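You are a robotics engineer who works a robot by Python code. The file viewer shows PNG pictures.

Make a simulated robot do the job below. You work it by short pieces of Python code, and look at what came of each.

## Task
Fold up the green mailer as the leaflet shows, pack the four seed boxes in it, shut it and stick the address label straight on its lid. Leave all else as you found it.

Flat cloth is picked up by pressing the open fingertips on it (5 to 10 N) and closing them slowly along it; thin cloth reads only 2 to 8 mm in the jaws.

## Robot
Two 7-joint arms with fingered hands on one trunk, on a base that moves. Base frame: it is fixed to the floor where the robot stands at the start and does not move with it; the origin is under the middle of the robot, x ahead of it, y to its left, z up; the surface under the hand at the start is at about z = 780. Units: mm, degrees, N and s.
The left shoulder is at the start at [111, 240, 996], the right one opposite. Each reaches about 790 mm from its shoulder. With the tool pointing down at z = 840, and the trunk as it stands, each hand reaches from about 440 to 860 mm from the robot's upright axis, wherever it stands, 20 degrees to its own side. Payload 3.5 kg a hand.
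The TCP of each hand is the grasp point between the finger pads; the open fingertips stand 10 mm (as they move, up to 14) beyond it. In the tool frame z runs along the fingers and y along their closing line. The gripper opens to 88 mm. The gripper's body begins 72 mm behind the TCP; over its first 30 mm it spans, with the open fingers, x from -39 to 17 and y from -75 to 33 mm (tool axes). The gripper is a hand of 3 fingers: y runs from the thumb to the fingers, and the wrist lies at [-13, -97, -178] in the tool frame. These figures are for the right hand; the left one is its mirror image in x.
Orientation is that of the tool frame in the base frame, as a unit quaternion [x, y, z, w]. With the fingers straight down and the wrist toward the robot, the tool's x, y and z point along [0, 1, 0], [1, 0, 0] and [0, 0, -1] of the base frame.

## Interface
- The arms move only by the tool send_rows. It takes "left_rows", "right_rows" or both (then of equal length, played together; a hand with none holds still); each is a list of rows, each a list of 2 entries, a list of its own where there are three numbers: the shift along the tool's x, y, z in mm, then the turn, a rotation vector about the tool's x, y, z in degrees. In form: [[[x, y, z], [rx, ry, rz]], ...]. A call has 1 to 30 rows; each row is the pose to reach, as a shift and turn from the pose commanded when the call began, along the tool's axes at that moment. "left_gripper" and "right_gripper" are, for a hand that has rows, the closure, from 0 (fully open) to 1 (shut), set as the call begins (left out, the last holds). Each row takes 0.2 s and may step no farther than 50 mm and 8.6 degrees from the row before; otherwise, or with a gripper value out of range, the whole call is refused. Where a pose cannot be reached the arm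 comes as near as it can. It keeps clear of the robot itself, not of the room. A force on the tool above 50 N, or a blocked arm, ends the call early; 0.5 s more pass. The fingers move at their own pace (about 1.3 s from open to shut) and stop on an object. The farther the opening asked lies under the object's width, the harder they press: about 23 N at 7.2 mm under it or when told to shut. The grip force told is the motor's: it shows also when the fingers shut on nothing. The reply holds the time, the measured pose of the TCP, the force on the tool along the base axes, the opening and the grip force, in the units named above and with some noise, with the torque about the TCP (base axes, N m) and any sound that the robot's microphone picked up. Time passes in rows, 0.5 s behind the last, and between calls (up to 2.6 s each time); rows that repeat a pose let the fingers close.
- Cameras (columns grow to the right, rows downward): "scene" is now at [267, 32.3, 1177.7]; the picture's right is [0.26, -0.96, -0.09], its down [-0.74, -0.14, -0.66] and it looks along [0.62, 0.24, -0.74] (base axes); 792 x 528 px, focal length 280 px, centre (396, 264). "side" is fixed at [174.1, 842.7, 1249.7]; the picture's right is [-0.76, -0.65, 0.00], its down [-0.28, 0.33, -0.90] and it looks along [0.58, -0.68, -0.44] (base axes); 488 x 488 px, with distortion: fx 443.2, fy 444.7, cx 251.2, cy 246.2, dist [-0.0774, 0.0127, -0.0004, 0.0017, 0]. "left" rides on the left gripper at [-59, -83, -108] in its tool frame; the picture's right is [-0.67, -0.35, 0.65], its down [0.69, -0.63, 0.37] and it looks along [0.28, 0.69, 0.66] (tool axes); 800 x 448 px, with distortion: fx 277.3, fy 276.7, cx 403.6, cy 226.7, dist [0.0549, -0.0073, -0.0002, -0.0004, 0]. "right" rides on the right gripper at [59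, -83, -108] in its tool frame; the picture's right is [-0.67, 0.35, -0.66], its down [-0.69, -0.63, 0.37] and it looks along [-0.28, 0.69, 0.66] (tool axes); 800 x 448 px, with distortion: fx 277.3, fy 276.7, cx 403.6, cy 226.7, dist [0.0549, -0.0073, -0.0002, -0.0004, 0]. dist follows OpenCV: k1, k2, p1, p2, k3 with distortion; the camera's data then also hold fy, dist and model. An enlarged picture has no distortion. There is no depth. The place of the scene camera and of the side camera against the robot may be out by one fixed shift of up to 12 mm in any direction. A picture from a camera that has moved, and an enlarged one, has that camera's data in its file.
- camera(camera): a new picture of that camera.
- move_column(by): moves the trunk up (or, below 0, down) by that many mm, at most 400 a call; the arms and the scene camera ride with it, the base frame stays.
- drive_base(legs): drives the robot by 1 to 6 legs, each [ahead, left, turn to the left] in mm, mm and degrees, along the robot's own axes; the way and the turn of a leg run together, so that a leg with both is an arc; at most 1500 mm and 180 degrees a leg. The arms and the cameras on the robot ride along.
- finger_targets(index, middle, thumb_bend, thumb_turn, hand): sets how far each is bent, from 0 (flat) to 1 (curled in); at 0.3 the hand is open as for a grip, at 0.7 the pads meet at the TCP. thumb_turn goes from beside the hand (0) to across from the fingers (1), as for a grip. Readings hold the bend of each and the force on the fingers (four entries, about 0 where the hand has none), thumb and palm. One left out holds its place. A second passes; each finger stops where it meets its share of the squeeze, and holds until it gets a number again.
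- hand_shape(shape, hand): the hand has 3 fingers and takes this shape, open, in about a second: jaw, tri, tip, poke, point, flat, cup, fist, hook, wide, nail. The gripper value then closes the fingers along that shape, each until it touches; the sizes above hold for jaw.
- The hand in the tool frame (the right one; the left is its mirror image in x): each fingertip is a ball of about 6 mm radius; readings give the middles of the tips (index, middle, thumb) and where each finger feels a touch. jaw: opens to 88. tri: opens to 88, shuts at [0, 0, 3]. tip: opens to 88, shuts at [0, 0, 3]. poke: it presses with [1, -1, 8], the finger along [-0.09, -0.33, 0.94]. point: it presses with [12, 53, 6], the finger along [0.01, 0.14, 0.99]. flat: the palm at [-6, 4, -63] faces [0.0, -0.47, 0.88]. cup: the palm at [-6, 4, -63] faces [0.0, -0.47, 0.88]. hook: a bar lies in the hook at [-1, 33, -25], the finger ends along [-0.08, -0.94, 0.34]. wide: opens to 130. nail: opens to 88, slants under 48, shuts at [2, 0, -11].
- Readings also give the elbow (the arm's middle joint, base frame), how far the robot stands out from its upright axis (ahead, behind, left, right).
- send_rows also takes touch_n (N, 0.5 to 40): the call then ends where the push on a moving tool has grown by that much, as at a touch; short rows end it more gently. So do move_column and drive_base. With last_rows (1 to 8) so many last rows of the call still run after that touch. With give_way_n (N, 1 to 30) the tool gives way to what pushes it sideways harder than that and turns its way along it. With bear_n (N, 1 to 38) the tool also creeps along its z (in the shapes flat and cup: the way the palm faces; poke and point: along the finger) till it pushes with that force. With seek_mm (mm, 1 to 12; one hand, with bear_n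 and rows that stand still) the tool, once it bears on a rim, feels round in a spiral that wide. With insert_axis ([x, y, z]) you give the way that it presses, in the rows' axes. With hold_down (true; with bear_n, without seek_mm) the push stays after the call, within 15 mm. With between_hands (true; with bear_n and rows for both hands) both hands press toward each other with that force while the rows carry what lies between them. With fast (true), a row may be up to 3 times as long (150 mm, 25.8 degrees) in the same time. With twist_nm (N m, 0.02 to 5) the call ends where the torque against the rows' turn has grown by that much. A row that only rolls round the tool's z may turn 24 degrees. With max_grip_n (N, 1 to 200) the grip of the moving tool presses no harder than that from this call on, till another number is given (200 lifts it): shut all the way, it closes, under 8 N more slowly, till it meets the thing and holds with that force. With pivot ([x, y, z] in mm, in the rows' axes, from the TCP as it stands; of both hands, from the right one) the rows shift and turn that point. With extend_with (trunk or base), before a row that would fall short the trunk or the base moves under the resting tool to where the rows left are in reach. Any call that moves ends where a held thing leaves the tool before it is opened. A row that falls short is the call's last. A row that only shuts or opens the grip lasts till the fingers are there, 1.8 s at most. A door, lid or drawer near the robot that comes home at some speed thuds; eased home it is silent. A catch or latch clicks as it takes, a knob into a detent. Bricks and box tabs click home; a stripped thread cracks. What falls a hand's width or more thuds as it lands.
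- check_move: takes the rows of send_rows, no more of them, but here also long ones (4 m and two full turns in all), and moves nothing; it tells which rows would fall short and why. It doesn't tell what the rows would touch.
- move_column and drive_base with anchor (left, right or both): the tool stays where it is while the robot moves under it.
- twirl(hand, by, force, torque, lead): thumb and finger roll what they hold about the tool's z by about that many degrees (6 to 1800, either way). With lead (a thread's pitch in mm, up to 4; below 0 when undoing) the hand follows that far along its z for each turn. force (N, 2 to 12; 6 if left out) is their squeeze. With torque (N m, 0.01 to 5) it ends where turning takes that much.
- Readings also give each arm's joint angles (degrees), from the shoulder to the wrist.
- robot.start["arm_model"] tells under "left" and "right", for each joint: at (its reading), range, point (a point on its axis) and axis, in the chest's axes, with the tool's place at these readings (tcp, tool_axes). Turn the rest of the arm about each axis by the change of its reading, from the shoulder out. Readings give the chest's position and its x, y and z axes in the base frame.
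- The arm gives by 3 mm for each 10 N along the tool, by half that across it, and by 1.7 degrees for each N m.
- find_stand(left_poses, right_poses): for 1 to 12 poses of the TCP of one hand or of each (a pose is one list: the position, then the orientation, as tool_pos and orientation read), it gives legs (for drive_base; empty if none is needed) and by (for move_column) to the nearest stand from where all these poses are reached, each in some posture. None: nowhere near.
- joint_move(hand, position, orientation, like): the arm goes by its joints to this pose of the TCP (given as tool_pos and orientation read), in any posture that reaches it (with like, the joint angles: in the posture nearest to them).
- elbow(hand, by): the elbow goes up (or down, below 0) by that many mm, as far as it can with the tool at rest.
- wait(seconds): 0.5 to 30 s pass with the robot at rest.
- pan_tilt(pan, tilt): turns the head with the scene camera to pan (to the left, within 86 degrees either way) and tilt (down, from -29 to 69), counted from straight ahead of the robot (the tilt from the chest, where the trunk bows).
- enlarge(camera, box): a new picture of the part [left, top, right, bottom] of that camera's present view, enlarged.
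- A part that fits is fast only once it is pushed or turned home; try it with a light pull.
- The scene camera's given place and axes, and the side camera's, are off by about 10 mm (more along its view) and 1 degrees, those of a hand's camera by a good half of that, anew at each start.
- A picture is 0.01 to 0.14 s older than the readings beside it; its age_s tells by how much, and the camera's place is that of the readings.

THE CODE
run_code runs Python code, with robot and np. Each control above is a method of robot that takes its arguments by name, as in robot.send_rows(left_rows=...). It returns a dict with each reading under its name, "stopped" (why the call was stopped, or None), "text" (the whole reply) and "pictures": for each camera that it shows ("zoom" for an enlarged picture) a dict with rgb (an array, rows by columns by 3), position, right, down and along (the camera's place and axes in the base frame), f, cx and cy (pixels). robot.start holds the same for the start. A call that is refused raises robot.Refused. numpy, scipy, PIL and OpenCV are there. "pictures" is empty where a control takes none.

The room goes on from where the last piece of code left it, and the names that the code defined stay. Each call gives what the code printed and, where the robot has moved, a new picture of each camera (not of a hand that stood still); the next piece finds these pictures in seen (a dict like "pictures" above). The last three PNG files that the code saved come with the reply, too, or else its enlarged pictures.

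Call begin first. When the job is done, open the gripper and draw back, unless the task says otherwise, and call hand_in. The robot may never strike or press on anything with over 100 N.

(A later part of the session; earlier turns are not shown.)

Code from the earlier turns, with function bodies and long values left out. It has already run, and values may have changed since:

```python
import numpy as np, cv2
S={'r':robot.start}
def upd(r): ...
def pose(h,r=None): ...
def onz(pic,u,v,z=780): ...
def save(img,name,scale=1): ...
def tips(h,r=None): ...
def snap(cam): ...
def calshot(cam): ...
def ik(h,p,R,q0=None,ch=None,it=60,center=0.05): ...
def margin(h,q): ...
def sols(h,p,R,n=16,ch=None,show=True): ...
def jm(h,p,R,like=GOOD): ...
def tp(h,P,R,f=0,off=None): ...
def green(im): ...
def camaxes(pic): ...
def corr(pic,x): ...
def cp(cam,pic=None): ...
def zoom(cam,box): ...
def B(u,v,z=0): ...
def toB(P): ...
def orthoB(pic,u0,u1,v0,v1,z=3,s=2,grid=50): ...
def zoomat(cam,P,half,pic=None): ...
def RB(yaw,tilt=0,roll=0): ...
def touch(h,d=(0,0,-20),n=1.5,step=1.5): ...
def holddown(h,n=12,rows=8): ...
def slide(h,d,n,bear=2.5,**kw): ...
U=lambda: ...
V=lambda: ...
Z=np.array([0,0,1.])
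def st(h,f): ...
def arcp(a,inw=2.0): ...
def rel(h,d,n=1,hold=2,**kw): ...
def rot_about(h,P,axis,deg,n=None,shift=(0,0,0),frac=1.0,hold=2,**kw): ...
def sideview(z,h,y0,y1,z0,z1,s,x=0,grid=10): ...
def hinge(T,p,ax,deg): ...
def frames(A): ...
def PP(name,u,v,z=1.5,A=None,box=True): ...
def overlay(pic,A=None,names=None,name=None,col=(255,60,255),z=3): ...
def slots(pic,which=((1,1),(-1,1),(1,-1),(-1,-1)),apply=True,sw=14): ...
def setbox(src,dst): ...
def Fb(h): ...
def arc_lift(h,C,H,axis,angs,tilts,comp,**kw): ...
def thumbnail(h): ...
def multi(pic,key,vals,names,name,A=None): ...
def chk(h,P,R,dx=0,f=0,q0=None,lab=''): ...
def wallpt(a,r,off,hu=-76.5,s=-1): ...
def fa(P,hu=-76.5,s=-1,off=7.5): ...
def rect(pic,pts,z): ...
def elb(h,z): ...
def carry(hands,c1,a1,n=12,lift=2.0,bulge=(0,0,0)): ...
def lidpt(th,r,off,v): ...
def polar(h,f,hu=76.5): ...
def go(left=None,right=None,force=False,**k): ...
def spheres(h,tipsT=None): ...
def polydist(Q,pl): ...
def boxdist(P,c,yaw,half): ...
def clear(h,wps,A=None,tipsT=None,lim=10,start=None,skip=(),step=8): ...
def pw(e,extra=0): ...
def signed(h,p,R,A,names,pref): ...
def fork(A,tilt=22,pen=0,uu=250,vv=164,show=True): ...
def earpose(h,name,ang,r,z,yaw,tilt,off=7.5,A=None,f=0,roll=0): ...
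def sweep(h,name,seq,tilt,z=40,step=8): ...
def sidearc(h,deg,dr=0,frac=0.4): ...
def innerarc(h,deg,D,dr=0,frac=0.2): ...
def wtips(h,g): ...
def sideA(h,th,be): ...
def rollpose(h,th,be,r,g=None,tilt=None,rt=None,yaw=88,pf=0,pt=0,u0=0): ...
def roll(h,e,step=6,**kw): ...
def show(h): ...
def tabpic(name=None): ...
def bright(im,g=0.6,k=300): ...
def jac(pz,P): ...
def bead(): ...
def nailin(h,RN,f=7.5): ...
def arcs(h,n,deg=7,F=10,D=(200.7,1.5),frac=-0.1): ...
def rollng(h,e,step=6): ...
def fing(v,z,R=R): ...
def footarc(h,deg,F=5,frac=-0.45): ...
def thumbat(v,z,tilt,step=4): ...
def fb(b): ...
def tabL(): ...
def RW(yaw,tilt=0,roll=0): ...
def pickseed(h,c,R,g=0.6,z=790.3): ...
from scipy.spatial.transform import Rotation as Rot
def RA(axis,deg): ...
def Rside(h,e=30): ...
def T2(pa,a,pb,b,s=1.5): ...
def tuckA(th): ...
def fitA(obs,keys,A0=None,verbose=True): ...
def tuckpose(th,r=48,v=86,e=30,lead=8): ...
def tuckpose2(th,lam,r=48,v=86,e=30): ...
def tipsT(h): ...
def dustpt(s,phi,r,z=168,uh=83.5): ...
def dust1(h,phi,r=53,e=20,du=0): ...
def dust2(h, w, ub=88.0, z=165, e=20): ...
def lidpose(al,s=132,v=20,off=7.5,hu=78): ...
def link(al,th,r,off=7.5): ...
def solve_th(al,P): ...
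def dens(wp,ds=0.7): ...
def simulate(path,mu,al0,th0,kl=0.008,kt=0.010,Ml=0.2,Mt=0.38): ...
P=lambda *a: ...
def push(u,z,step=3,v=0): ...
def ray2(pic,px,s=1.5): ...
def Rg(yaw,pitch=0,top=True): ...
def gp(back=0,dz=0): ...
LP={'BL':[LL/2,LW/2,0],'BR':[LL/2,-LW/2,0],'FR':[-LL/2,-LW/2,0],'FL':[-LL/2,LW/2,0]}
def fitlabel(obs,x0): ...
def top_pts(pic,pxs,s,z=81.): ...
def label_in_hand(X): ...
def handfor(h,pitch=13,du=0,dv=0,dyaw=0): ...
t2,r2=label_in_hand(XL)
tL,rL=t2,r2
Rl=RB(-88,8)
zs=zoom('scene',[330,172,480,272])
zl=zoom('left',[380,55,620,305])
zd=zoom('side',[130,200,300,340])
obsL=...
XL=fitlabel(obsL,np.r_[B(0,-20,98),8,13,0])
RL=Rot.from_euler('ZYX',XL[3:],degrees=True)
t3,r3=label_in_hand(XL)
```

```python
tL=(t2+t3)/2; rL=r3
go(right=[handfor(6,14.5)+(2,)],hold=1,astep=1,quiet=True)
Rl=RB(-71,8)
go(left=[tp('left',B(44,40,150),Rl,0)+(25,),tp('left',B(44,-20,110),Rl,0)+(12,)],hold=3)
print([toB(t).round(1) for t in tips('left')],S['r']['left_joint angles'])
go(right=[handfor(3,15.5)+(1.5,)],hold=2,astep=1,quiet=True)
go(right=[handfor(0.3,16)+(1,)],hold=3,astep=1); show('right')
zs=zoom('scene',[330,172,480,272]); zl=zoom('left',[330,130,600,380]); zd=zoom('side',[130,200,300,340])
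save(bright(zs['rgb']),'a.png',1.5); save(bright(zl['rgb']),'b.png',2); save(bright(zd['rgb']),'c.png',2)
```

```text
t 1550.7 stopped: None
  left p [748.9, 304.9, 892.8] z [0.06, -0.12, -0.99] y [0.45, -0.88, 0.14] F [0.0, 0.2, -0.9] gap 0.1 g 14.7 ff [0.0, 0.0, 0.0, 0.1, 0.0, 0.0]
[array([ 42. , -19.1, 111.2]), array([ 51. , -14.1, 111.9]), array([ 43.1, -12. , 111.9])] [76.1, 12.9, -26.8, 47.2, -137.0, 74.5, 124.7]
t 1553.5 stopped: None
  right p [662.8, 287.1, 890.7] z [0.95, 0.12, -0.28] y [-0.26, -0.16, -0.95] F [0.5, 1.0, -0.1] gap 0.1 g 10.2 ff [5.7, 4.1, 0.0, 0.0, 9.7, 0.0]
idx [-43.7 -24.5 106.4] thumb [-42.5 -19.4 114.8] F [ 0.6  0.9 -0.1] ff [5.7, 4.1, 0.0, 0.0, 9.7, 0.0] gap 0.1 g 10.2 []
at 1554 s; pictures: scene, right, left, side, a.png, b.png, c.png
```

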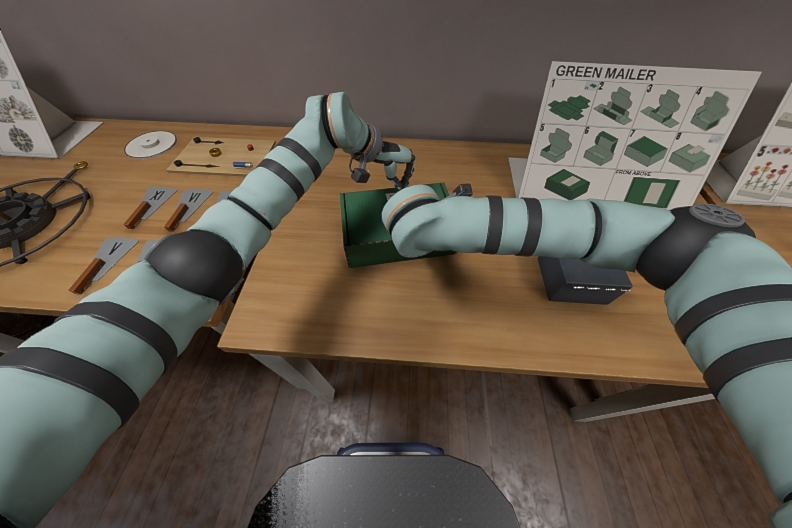

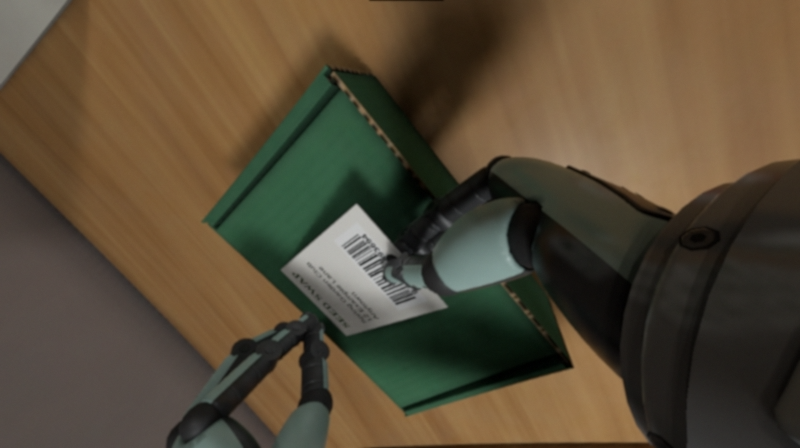

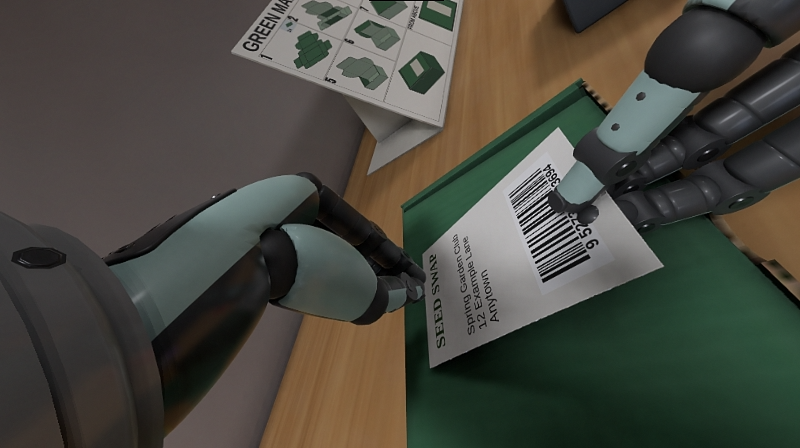

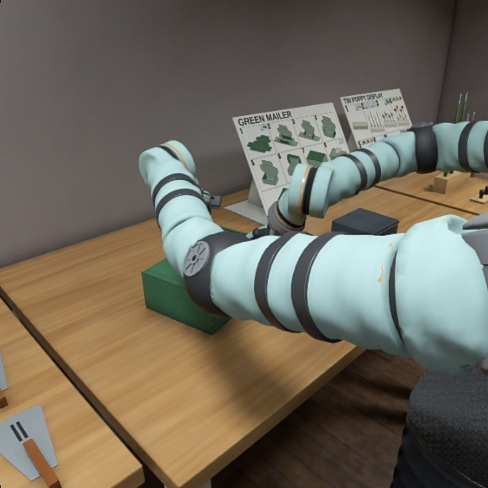

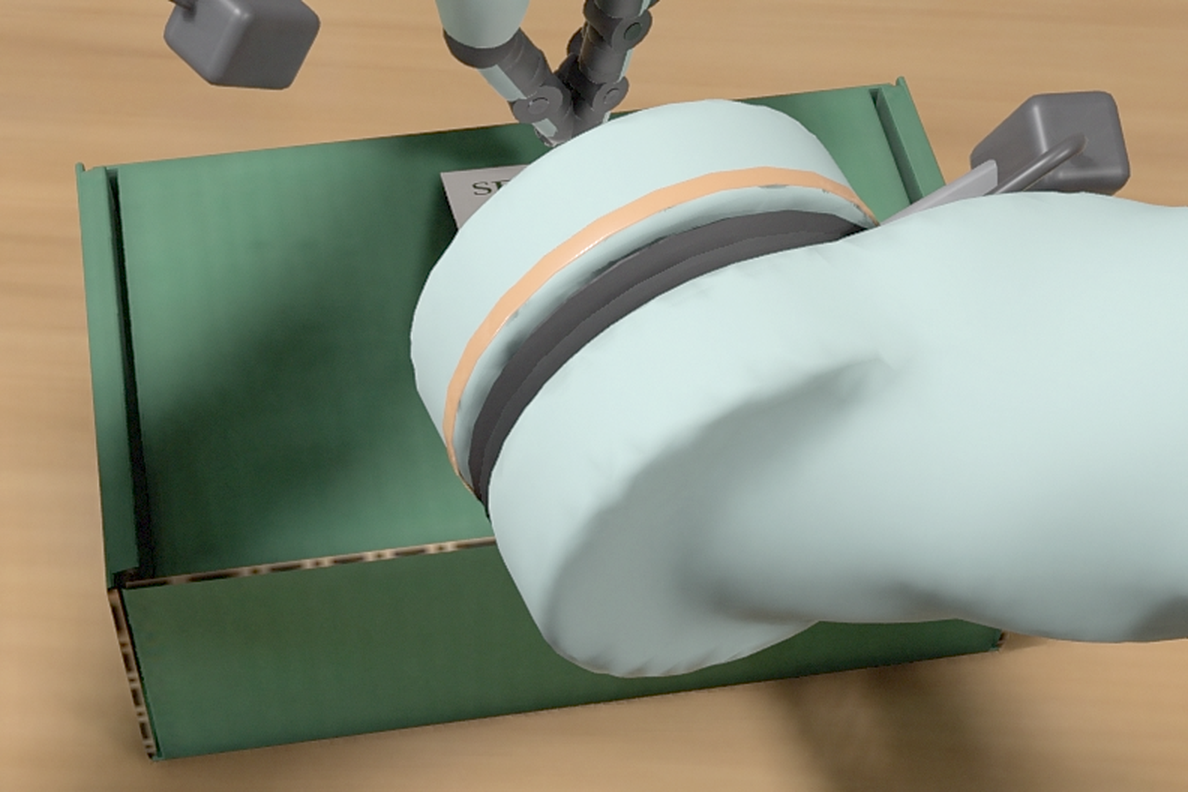

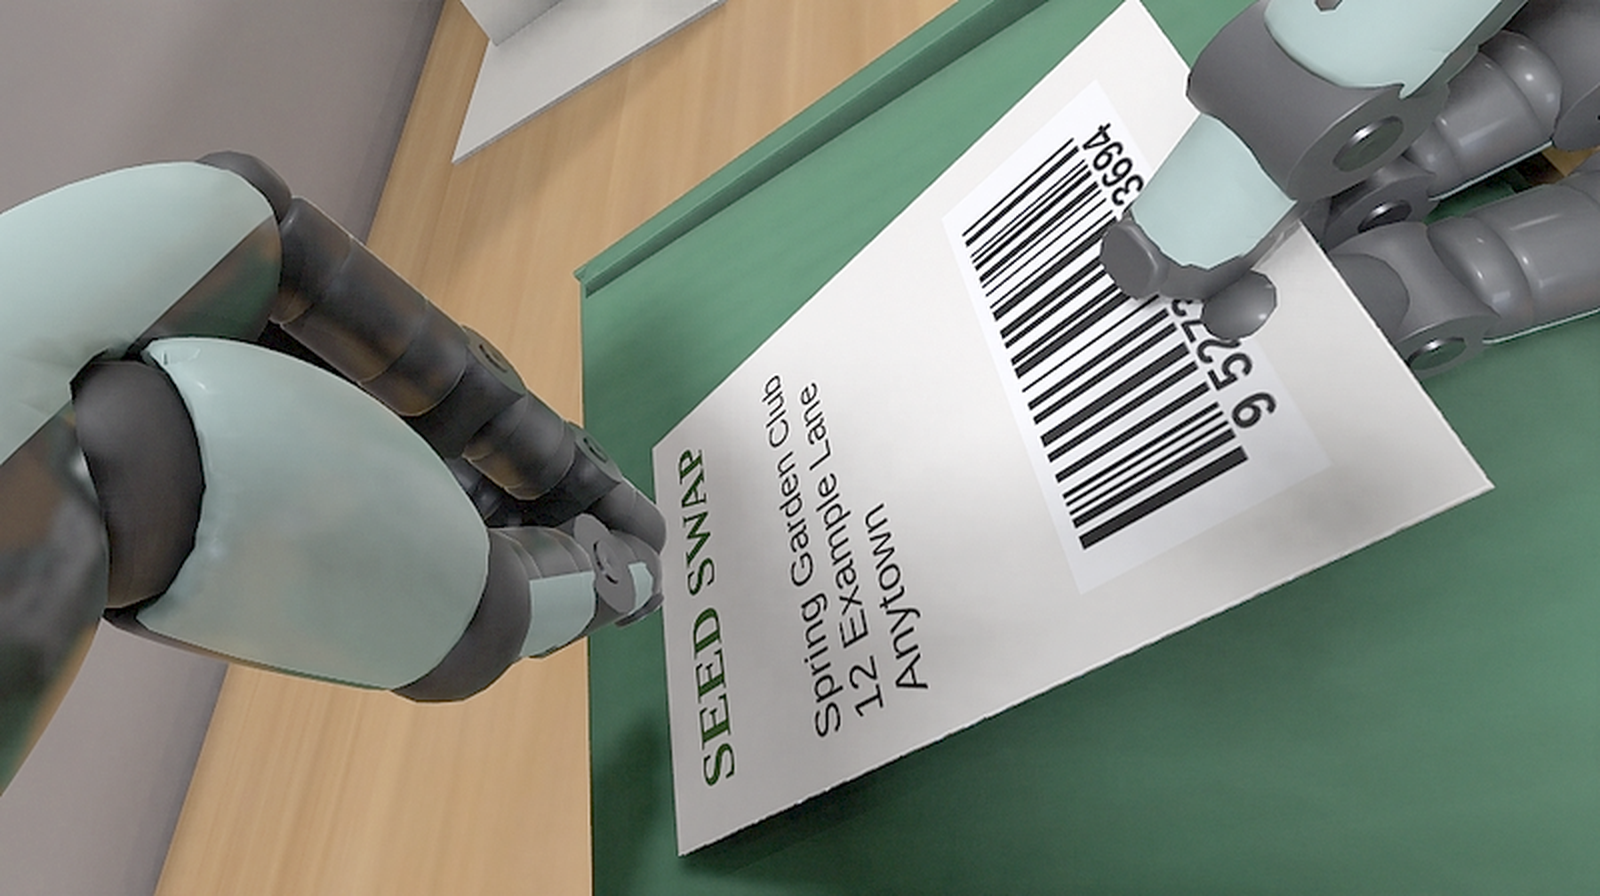

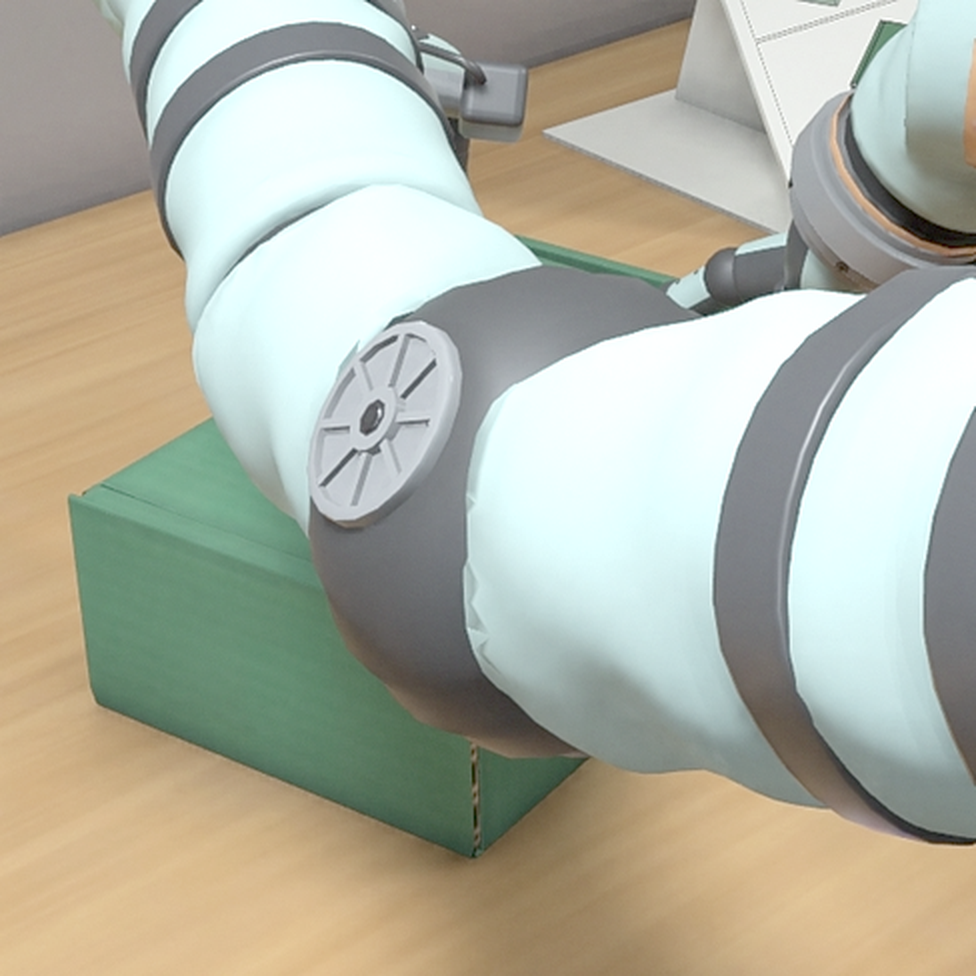

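```python
def ang(pic,a,b,s,z):
    A_=toB(onz(pic,a[0]/s,a[1]/s,779+z)); B_=toB(onz(pic,b[0]/s,b[1]/s,779+z)); d=A_-B_
    return A_.round(1),B_.round(1),round(np.degrees(np.arctan2(-d[0],d[1])),2),round(np.hypot(*d[:2]),1)
print('label far',ang(zl,(679,856),(653,449),2,80.5)); print('lid back',ang(zl,(593.5,890),(582,300),2,79.5))
zr=zoom('right',[190,190,460,425]); save(bright(zr['rgb']),'a.png',2)
pl=cp('left',snap('left'))
XL=fitlabel([(zl,'BL',(679,856),2),(zl,'BR',(653,449),2),(zl,'FL',(1496,487),2),(pl,'FR',(559,126.5),1)],np.r_[B(0,-20,96),8,15,0])
RL=Rot.from_euler('ZYX',XL[3:],degrees=True)
print({n:toB(XL[:3]+RL.apply(LP[n])).round(1).tolist() for n in LP}); print('box BR corner',toB(onz(zl,573/2,272/2,779+80.5)))
```

```text
label far (array([58.2, 17. , 80.5]), array([ 57.2, -57.3,  80.5]), np.float64(-0.72), np.float64(74.3))
lid back (array([77.2, 18.5, 79.5]), array([  76.7, -111.3,   79.5]), np.float64(-0.23), np.float64(129.8))
label centre (box) [  2.6 -21.1  96.6] yaw-box 1.04 pitch(down+) 15.7 roll 1.8 res mm [-0.   0.1  0.1 -0.1  0.  -0.  -0.1  0. ]
{'BL': [56.6, 17.6, 82.4], 'BR': [57.4, -57.8, 80.1], 'FR': [-51.4, -59.7, 110.7], 'FL': [-52.1, 15.6, 113.0]}
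box BR corner [  78.6 -121.6   80.5]
at 1554 s; pictures: a.png
```

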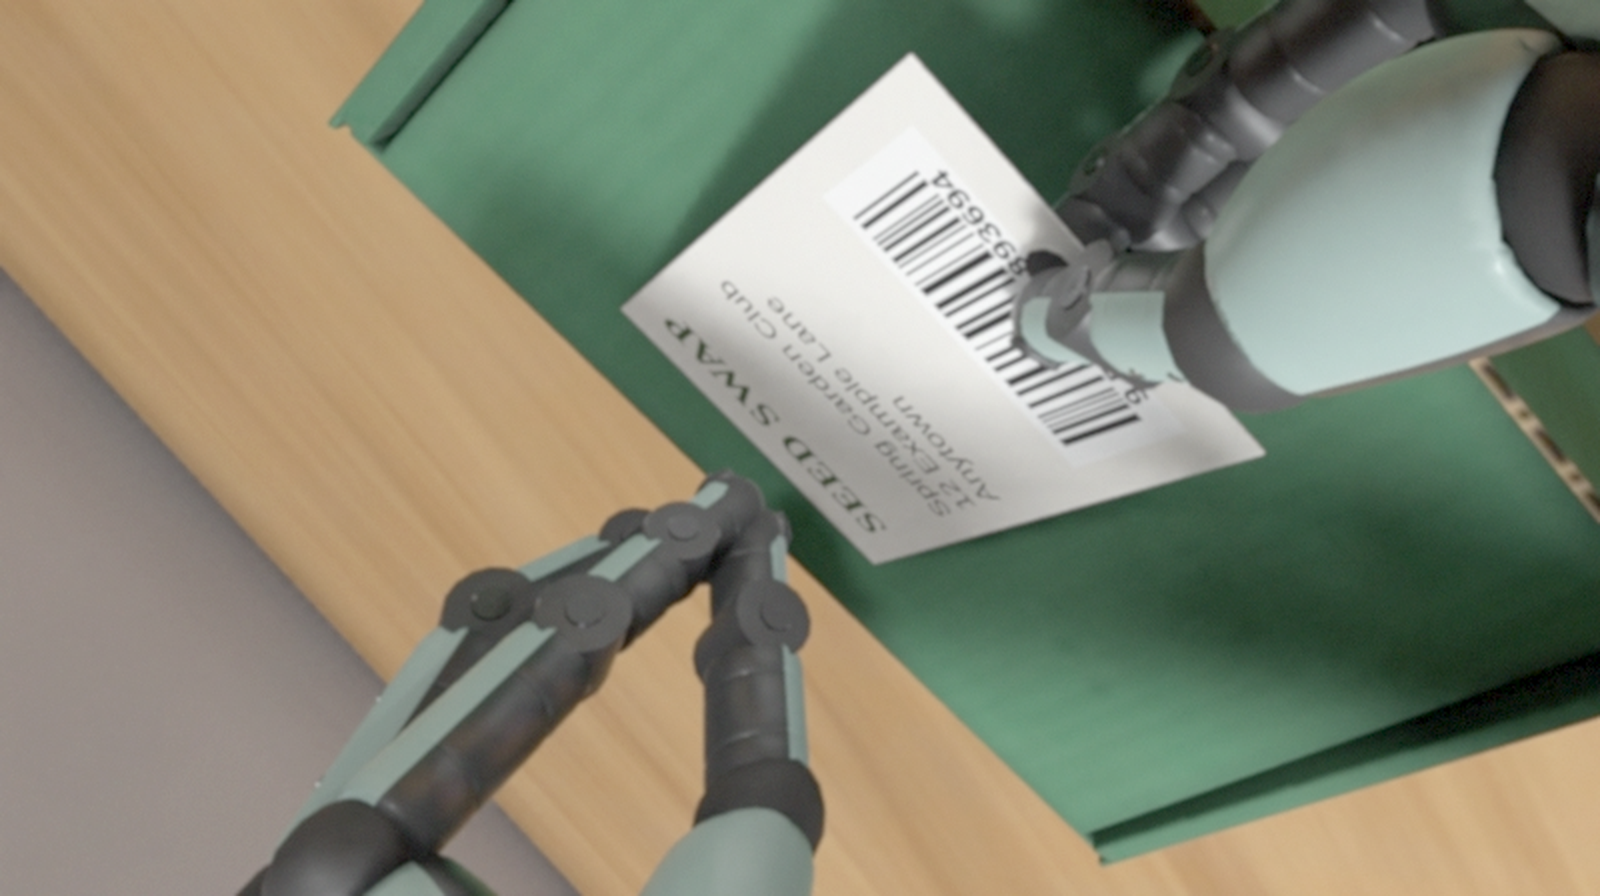

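```python
go(left=[tp('left',B(45,-20,98),Rl,0)+(4,)],hold=2,quiet=True); print(toB(tips('left')[0]))
touch('left',(0,0,-11),1.5,step=0.8); show('left'); show('right')
rel('left',(0,0,-0.8),n=1,hold=3,quiet=True); show('left'); show('right')
zl=zoom('left',[380,100,700,400]); save(bright(zl['rgb']),'b.png',2)
```

```text
[ 43.8 -21.8  96.6]
t 1557.1 stopped: stopped in row 9 (left hand): the force on the tool changed by as much as was asked; the commanded pose now lies on the row's line, as far along as the tool got
  left p [751.6, 305.4, 874.7] z [0.07, -0.12, -0.99] y [0.46, -0.88, 0.14] F [0.3, 0.9, 0.6] gap 0.1 g 13.9 ff [0.1, 0.0, 0.0, 0.0, 0.0, 0.1]
    left off target [0.6 2.9 7.5] 0.0 deg; joints [76.2, 12.8, -29.6, 44.0, -132.9, 70.4, 124.4]
idx [ 44.8 -19.   93.1] thumb [ 45.8 -11.9  93.8] F [0.4 0.8 0.6] ff [0.1, 0.0, 0.0, 0.0, 0.0, 0.1] gap 0.1 g 13.9 []
idx [-44.6 -25.6 107. ] thumb [-42.  -19.2 114.2] F [0.6 0.4 0.3] ff [5.7, 4.3, 0.0, 0.1, 9.7, 0.0] gap 0.1 g 9.8 []
idx [ 44.9 -19.6  91.5] thumb [ 45.9 -12.4  92.2] F [0.4 0.2 2.6] ff [0.1, 0.1, 0.0, 0.1, 0.0, 0.0] gap 0.1 g 13.7 []
idx [-44.8 -25.6 107.1] thumb [-42.2 -19.2 114.3] F [-0.1 -0.3 -0.6] ff [5.8, 4.3, 0.1, 0.0, 9.5, 0.0] gap 0.1 g 10.2 []
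at 1558 s; pictures: scene, left, side, b.png
```

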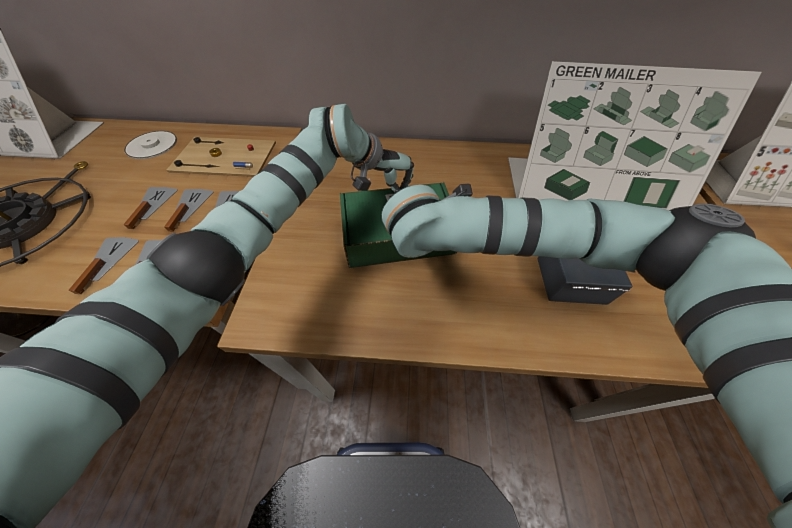

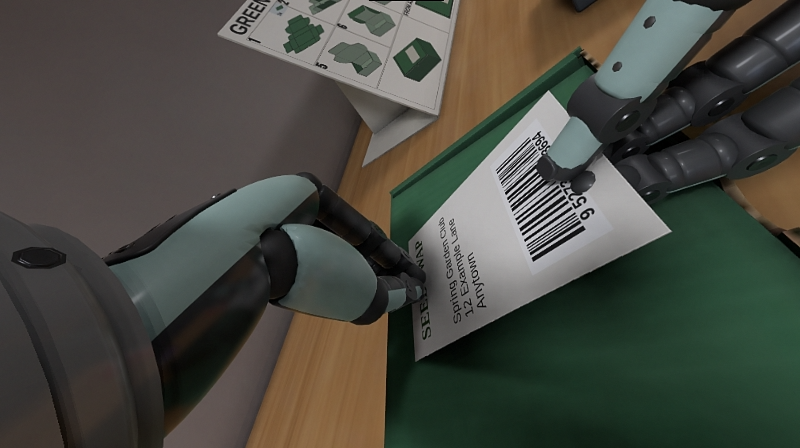

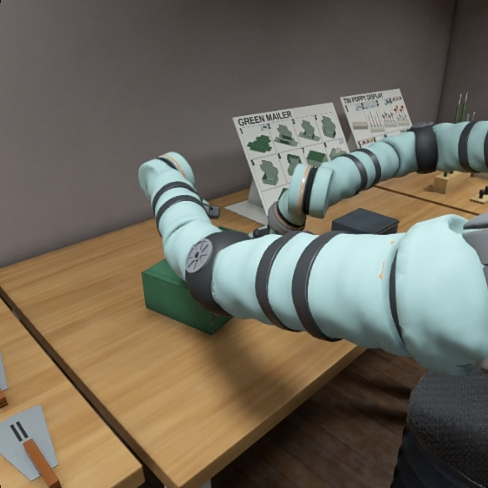

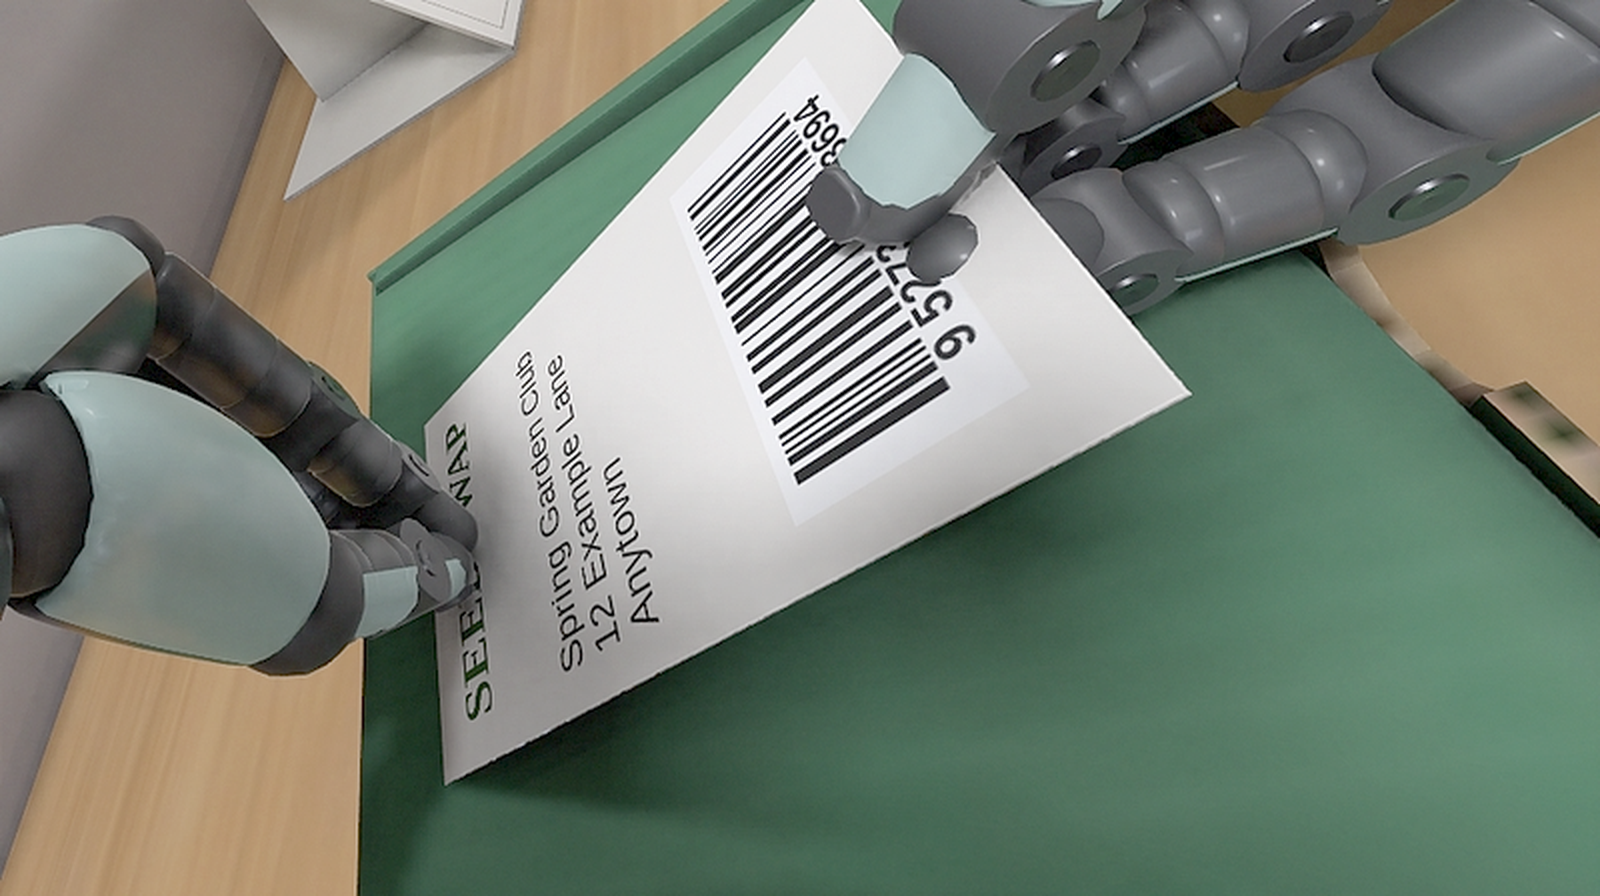

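```python
print(S['r']['right_bend'])
r=robot.finger_targets(thumb_bend=0.5,hand='right'); upd(r); show('right'); show('left'); print(tipsT('right'),r['stopped'])
zl=zoom('left',[380,80,720,400]); save(bright(zl['rgb']),'a.png',1.5)
for k in range(2):
    rel('right',(-4,0,0),n=3,hold=1,quiet=True); show('right'); show('left'); print(S['r']['stopped'])
zl=zoom('left',[380,80,720,400]); save(bright(zl['rgb']),'b.png',1.5)
```

```text
[0.7, 0.71, 0.7, 1.0]
idx [-46.5 -24.7 107. ] thumb [-36.3 -13.7 134.7] F [-0.1 -0.4 -0.1] ff [0.1, 0.1, 0.1, 0.1, 0.1, 0.0] gap 17.4 g 0.2 []
idx [ 44.8 -19.7  91.8] thumb [ 45.8 -12.5  92.5] F [0.6 0.6 2.2] ff [0.0, 0.0, 0.0, 0.0, 0.1, 0.0] gap 0.1 g 13.8 []
[[  4.9   4.7   2.4]
 [ -7.9   3.7   2.7]
 [ -2.5 -25.8   4.3]] None
idx [-51.4 -25.3 107.2] thumb [-41.2 -14.4 134.9] F [ 0.5  0.5 -0.6] ff [0.2, 0.1, 0.1, 0.1, 0.0, 0.0] gap 17.4 g 0.1 []
idx [ 44.8 -19.7  91.6] thumb [ 45.8 -12.5  92.3] F [1.3 0.3 1.8] ff [0.0, 0.0, 0.0, 0.1, 0.1, 0.0] gap 0.1 g 14.1 []
None
idx [-53.1 -25.4 106.3] thumb [-43.  -14.4 134. ] F [ 0.4 -0.5 -0.5] ff [0.2, 0.1, 0.1, 0.0, 0.0, 0.0] gap 17.4 g 0.1 []
idx [ 44.8 -19.6  91.5] thumb [ 45.8 -12.4  92.2] F [-0.5  0.7  2.7] ff [0.1, 0.0, 0.0, 0.0, 0.0, 0.1] gap 0.1 g 14.0 []
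None
at 1562 s; pictures: scene, right, side, a.png, b.png
```

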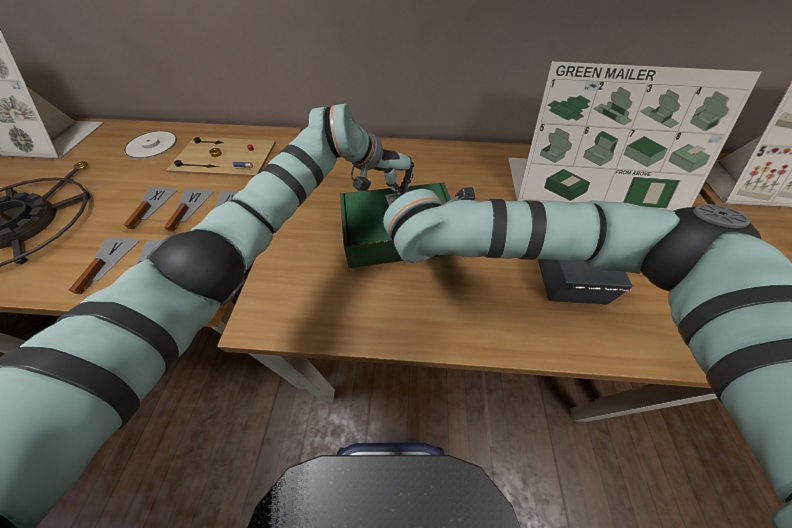

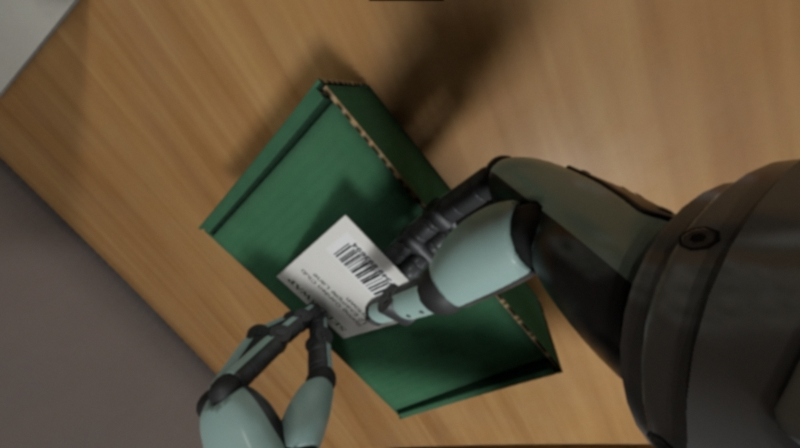

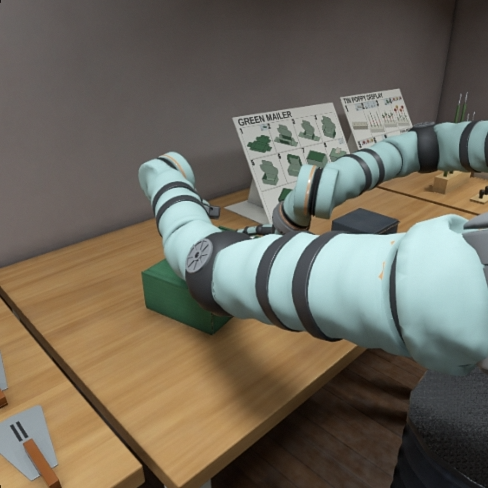

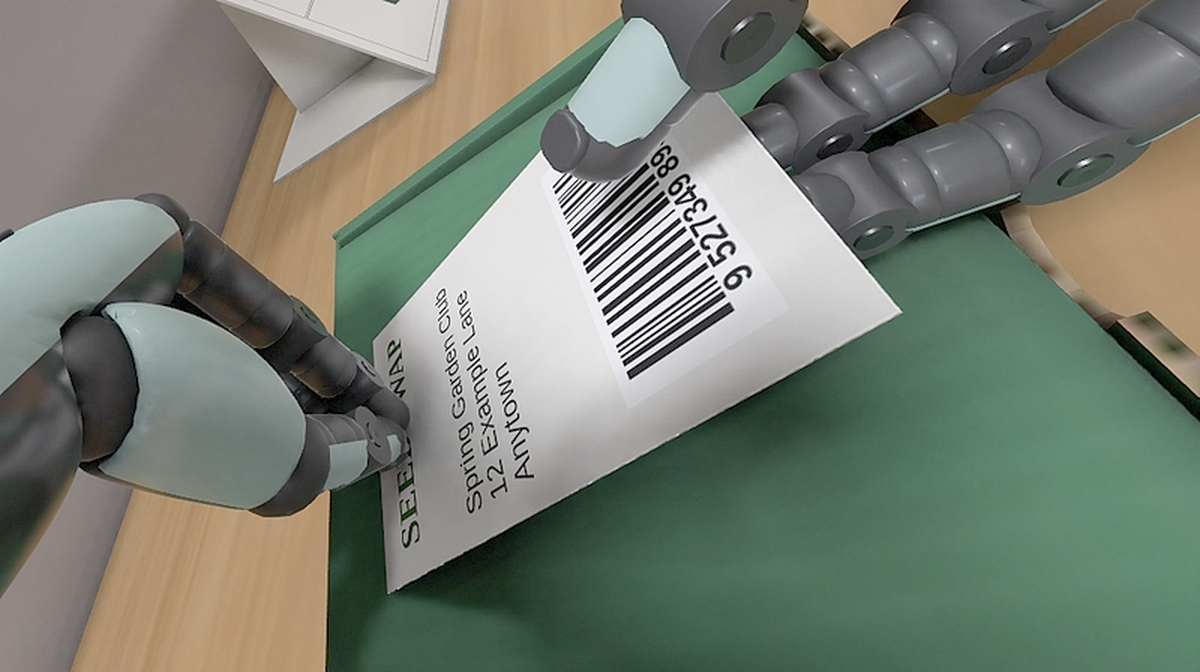

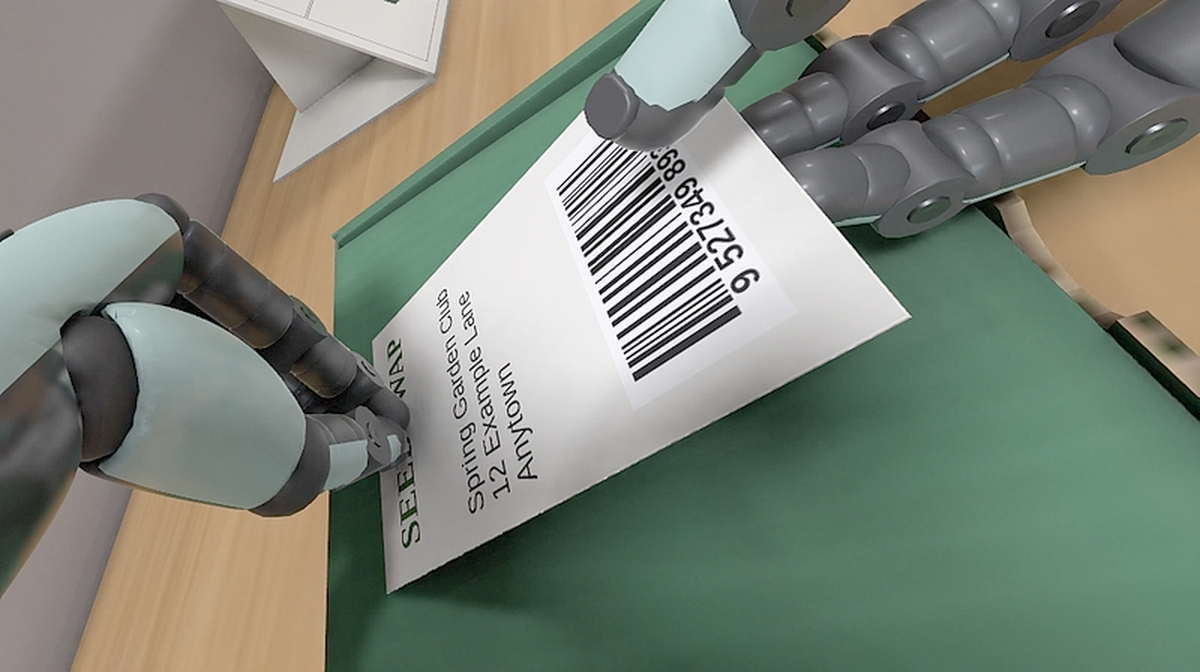

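```python
pl0,_=pose('left'); pr0,Rr0=pose('right')
go(left=[(pl0-1.5*Z,Rl,0.4)],right=[(pr0-7*U(),Rr0,1.5)],hold=1,quiet=True); show('left')
zl=zoom('left',[380,80,720,400]); save(bright(zl['rgb']),'a.png',1.5)
go(left=[(pl0-4.5*Z,Rl,0.7)],right=[(pr0-17*U(),Rr0,2.5)],hold=2,quiet=True); show('left'); show('right')
zl=zoom('left',[380,80,720,400]); save(bright(zl['rgb']),'b.png',1.5)
```

```text
idx [ 44.2 -20.3  91.8] thumb [ 45.2 -13.1  92.5] F [1.1 1.1 3.3] ff [0.1, 0.0, 0.0, 0.0, 0.1, 0.0] gap 0.1 g 14.0 []
idx [ 45.1 -19.7  88.9] thumb [ 46.2 -14.4  90.5] F [1.1 0.2 5.8] ff [0.0, 0.0, 0.1, 0.0, 0.1, 0.0] gap 0.1 g 14.3 []
idx [-71.7 -25.6 106.5] thumb [-61.8 -13.4 137.5] F [-0.2  0.  -0.9] ff [0.0, 0.0, 0.0, 0.0, 0.0, 0.1] gap 19.9 g 0.0 []
at 1565 s; pictures: scene, right, left, side, a.png, b.png
```

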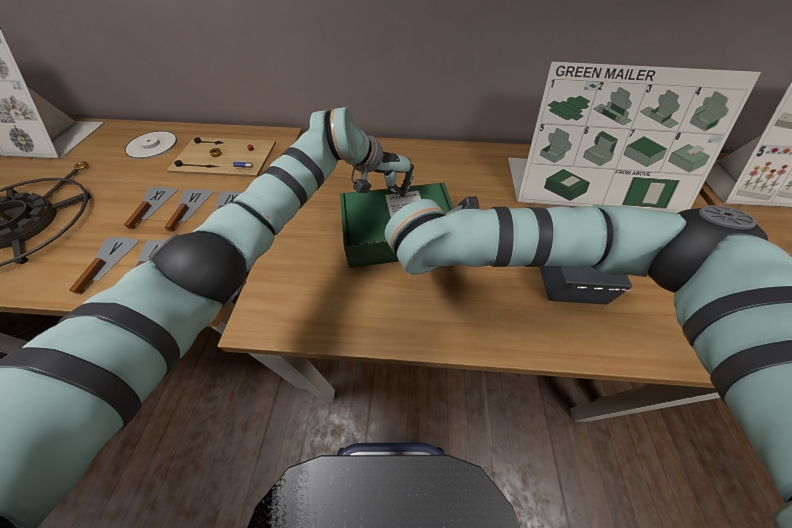

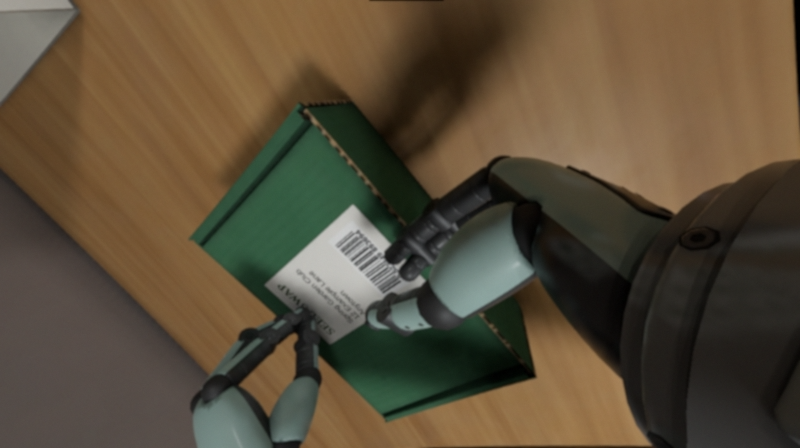

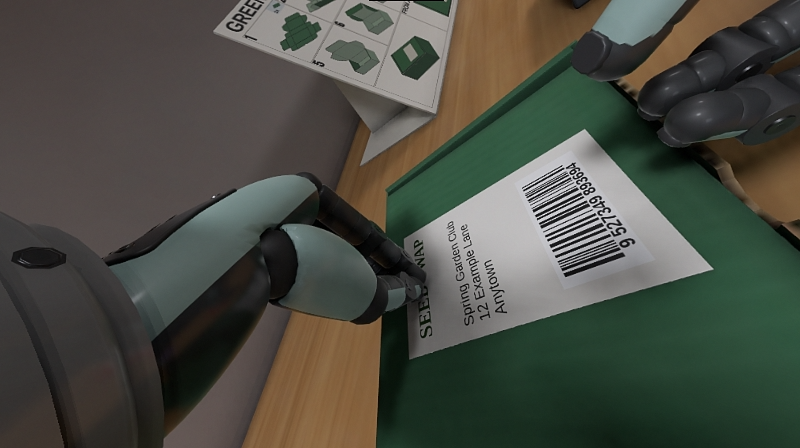

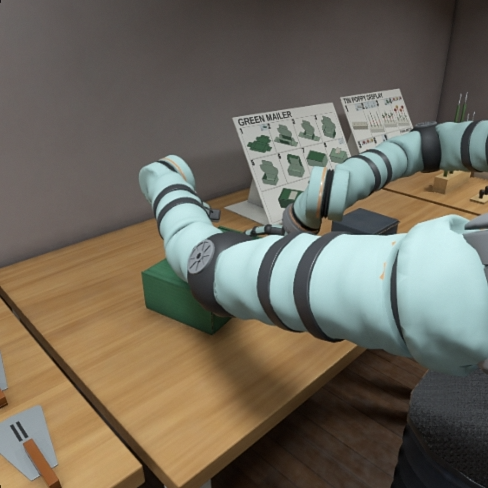

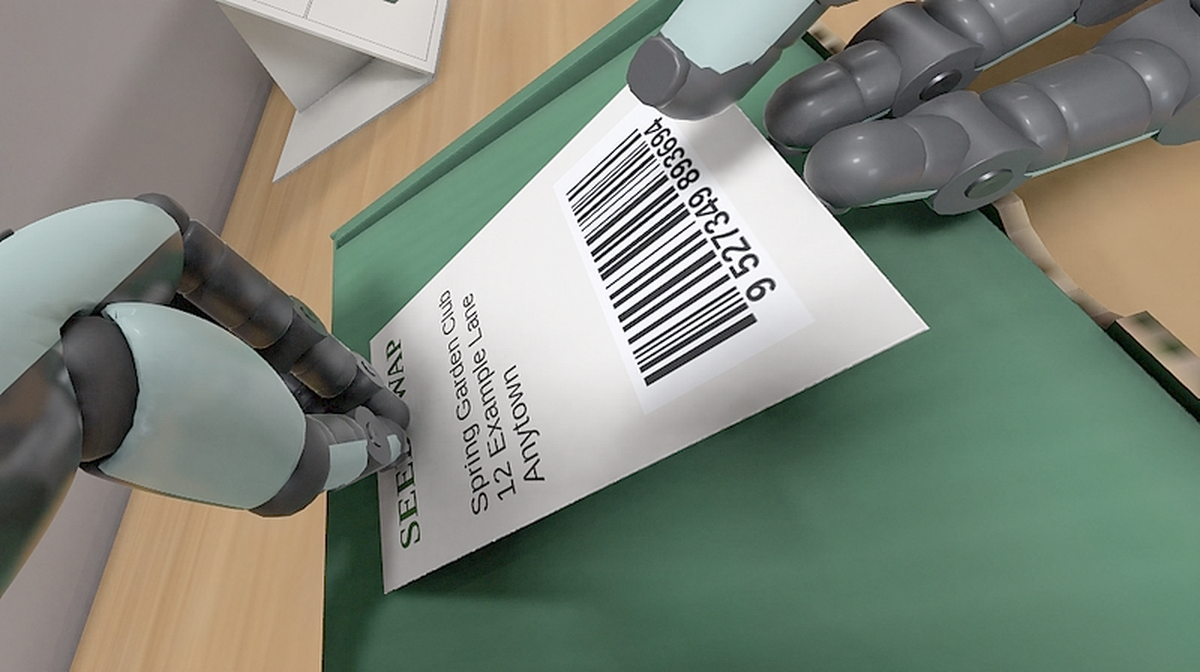

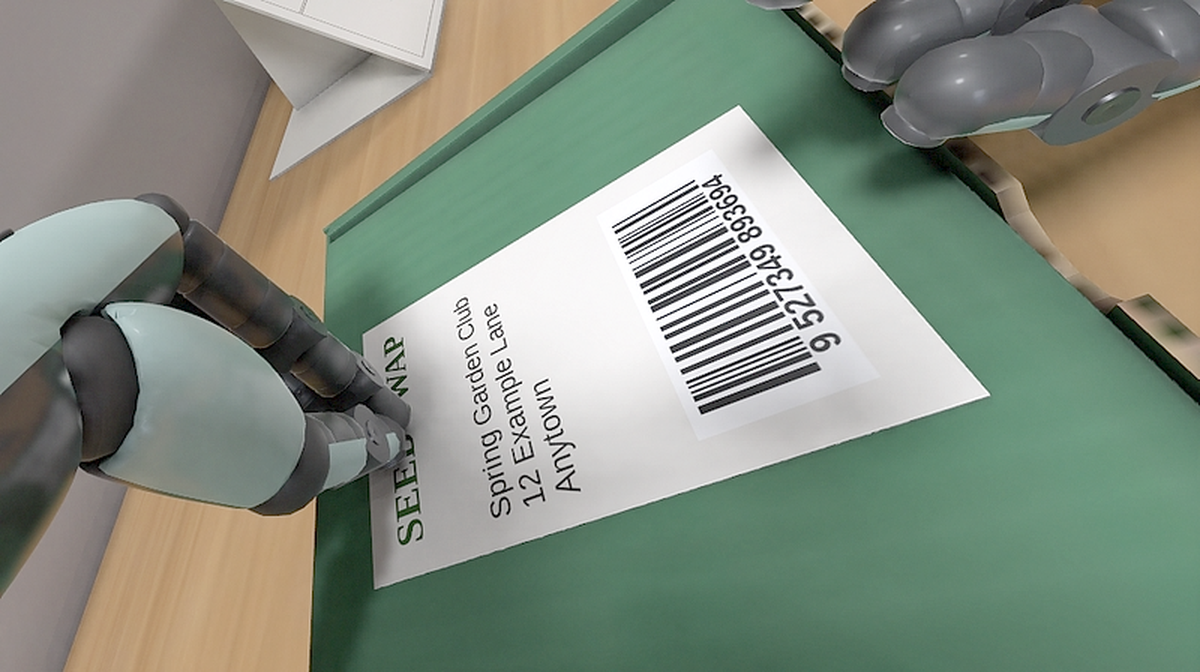

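```python
pl0,_=pose('left'); pr0,Rr0=pose('right')
go(right=[(pr0-25*U()+8*Z,Rr0,8),(pr0-50*U()+70*Z-150*V(),Rr0,25)],hold=0,quiet=True)
go(left=[(pl0+6*Z,Rl,1.5),(pl0+30*Z,Rl,8),(B(20,130,170),Rl,25)],hold=2,quiet=True)
zs=zoom('scene',[330,172,480,272]); save(bright(zs['rgb']),'a.png',1.5)
save(orthoB(zs,-100,100,-140,140,z=80.3,s=4,grid=20),'b.png')
```

```text
at 1573 s; pictures: scene, right, left, side, a.png, b.png
```

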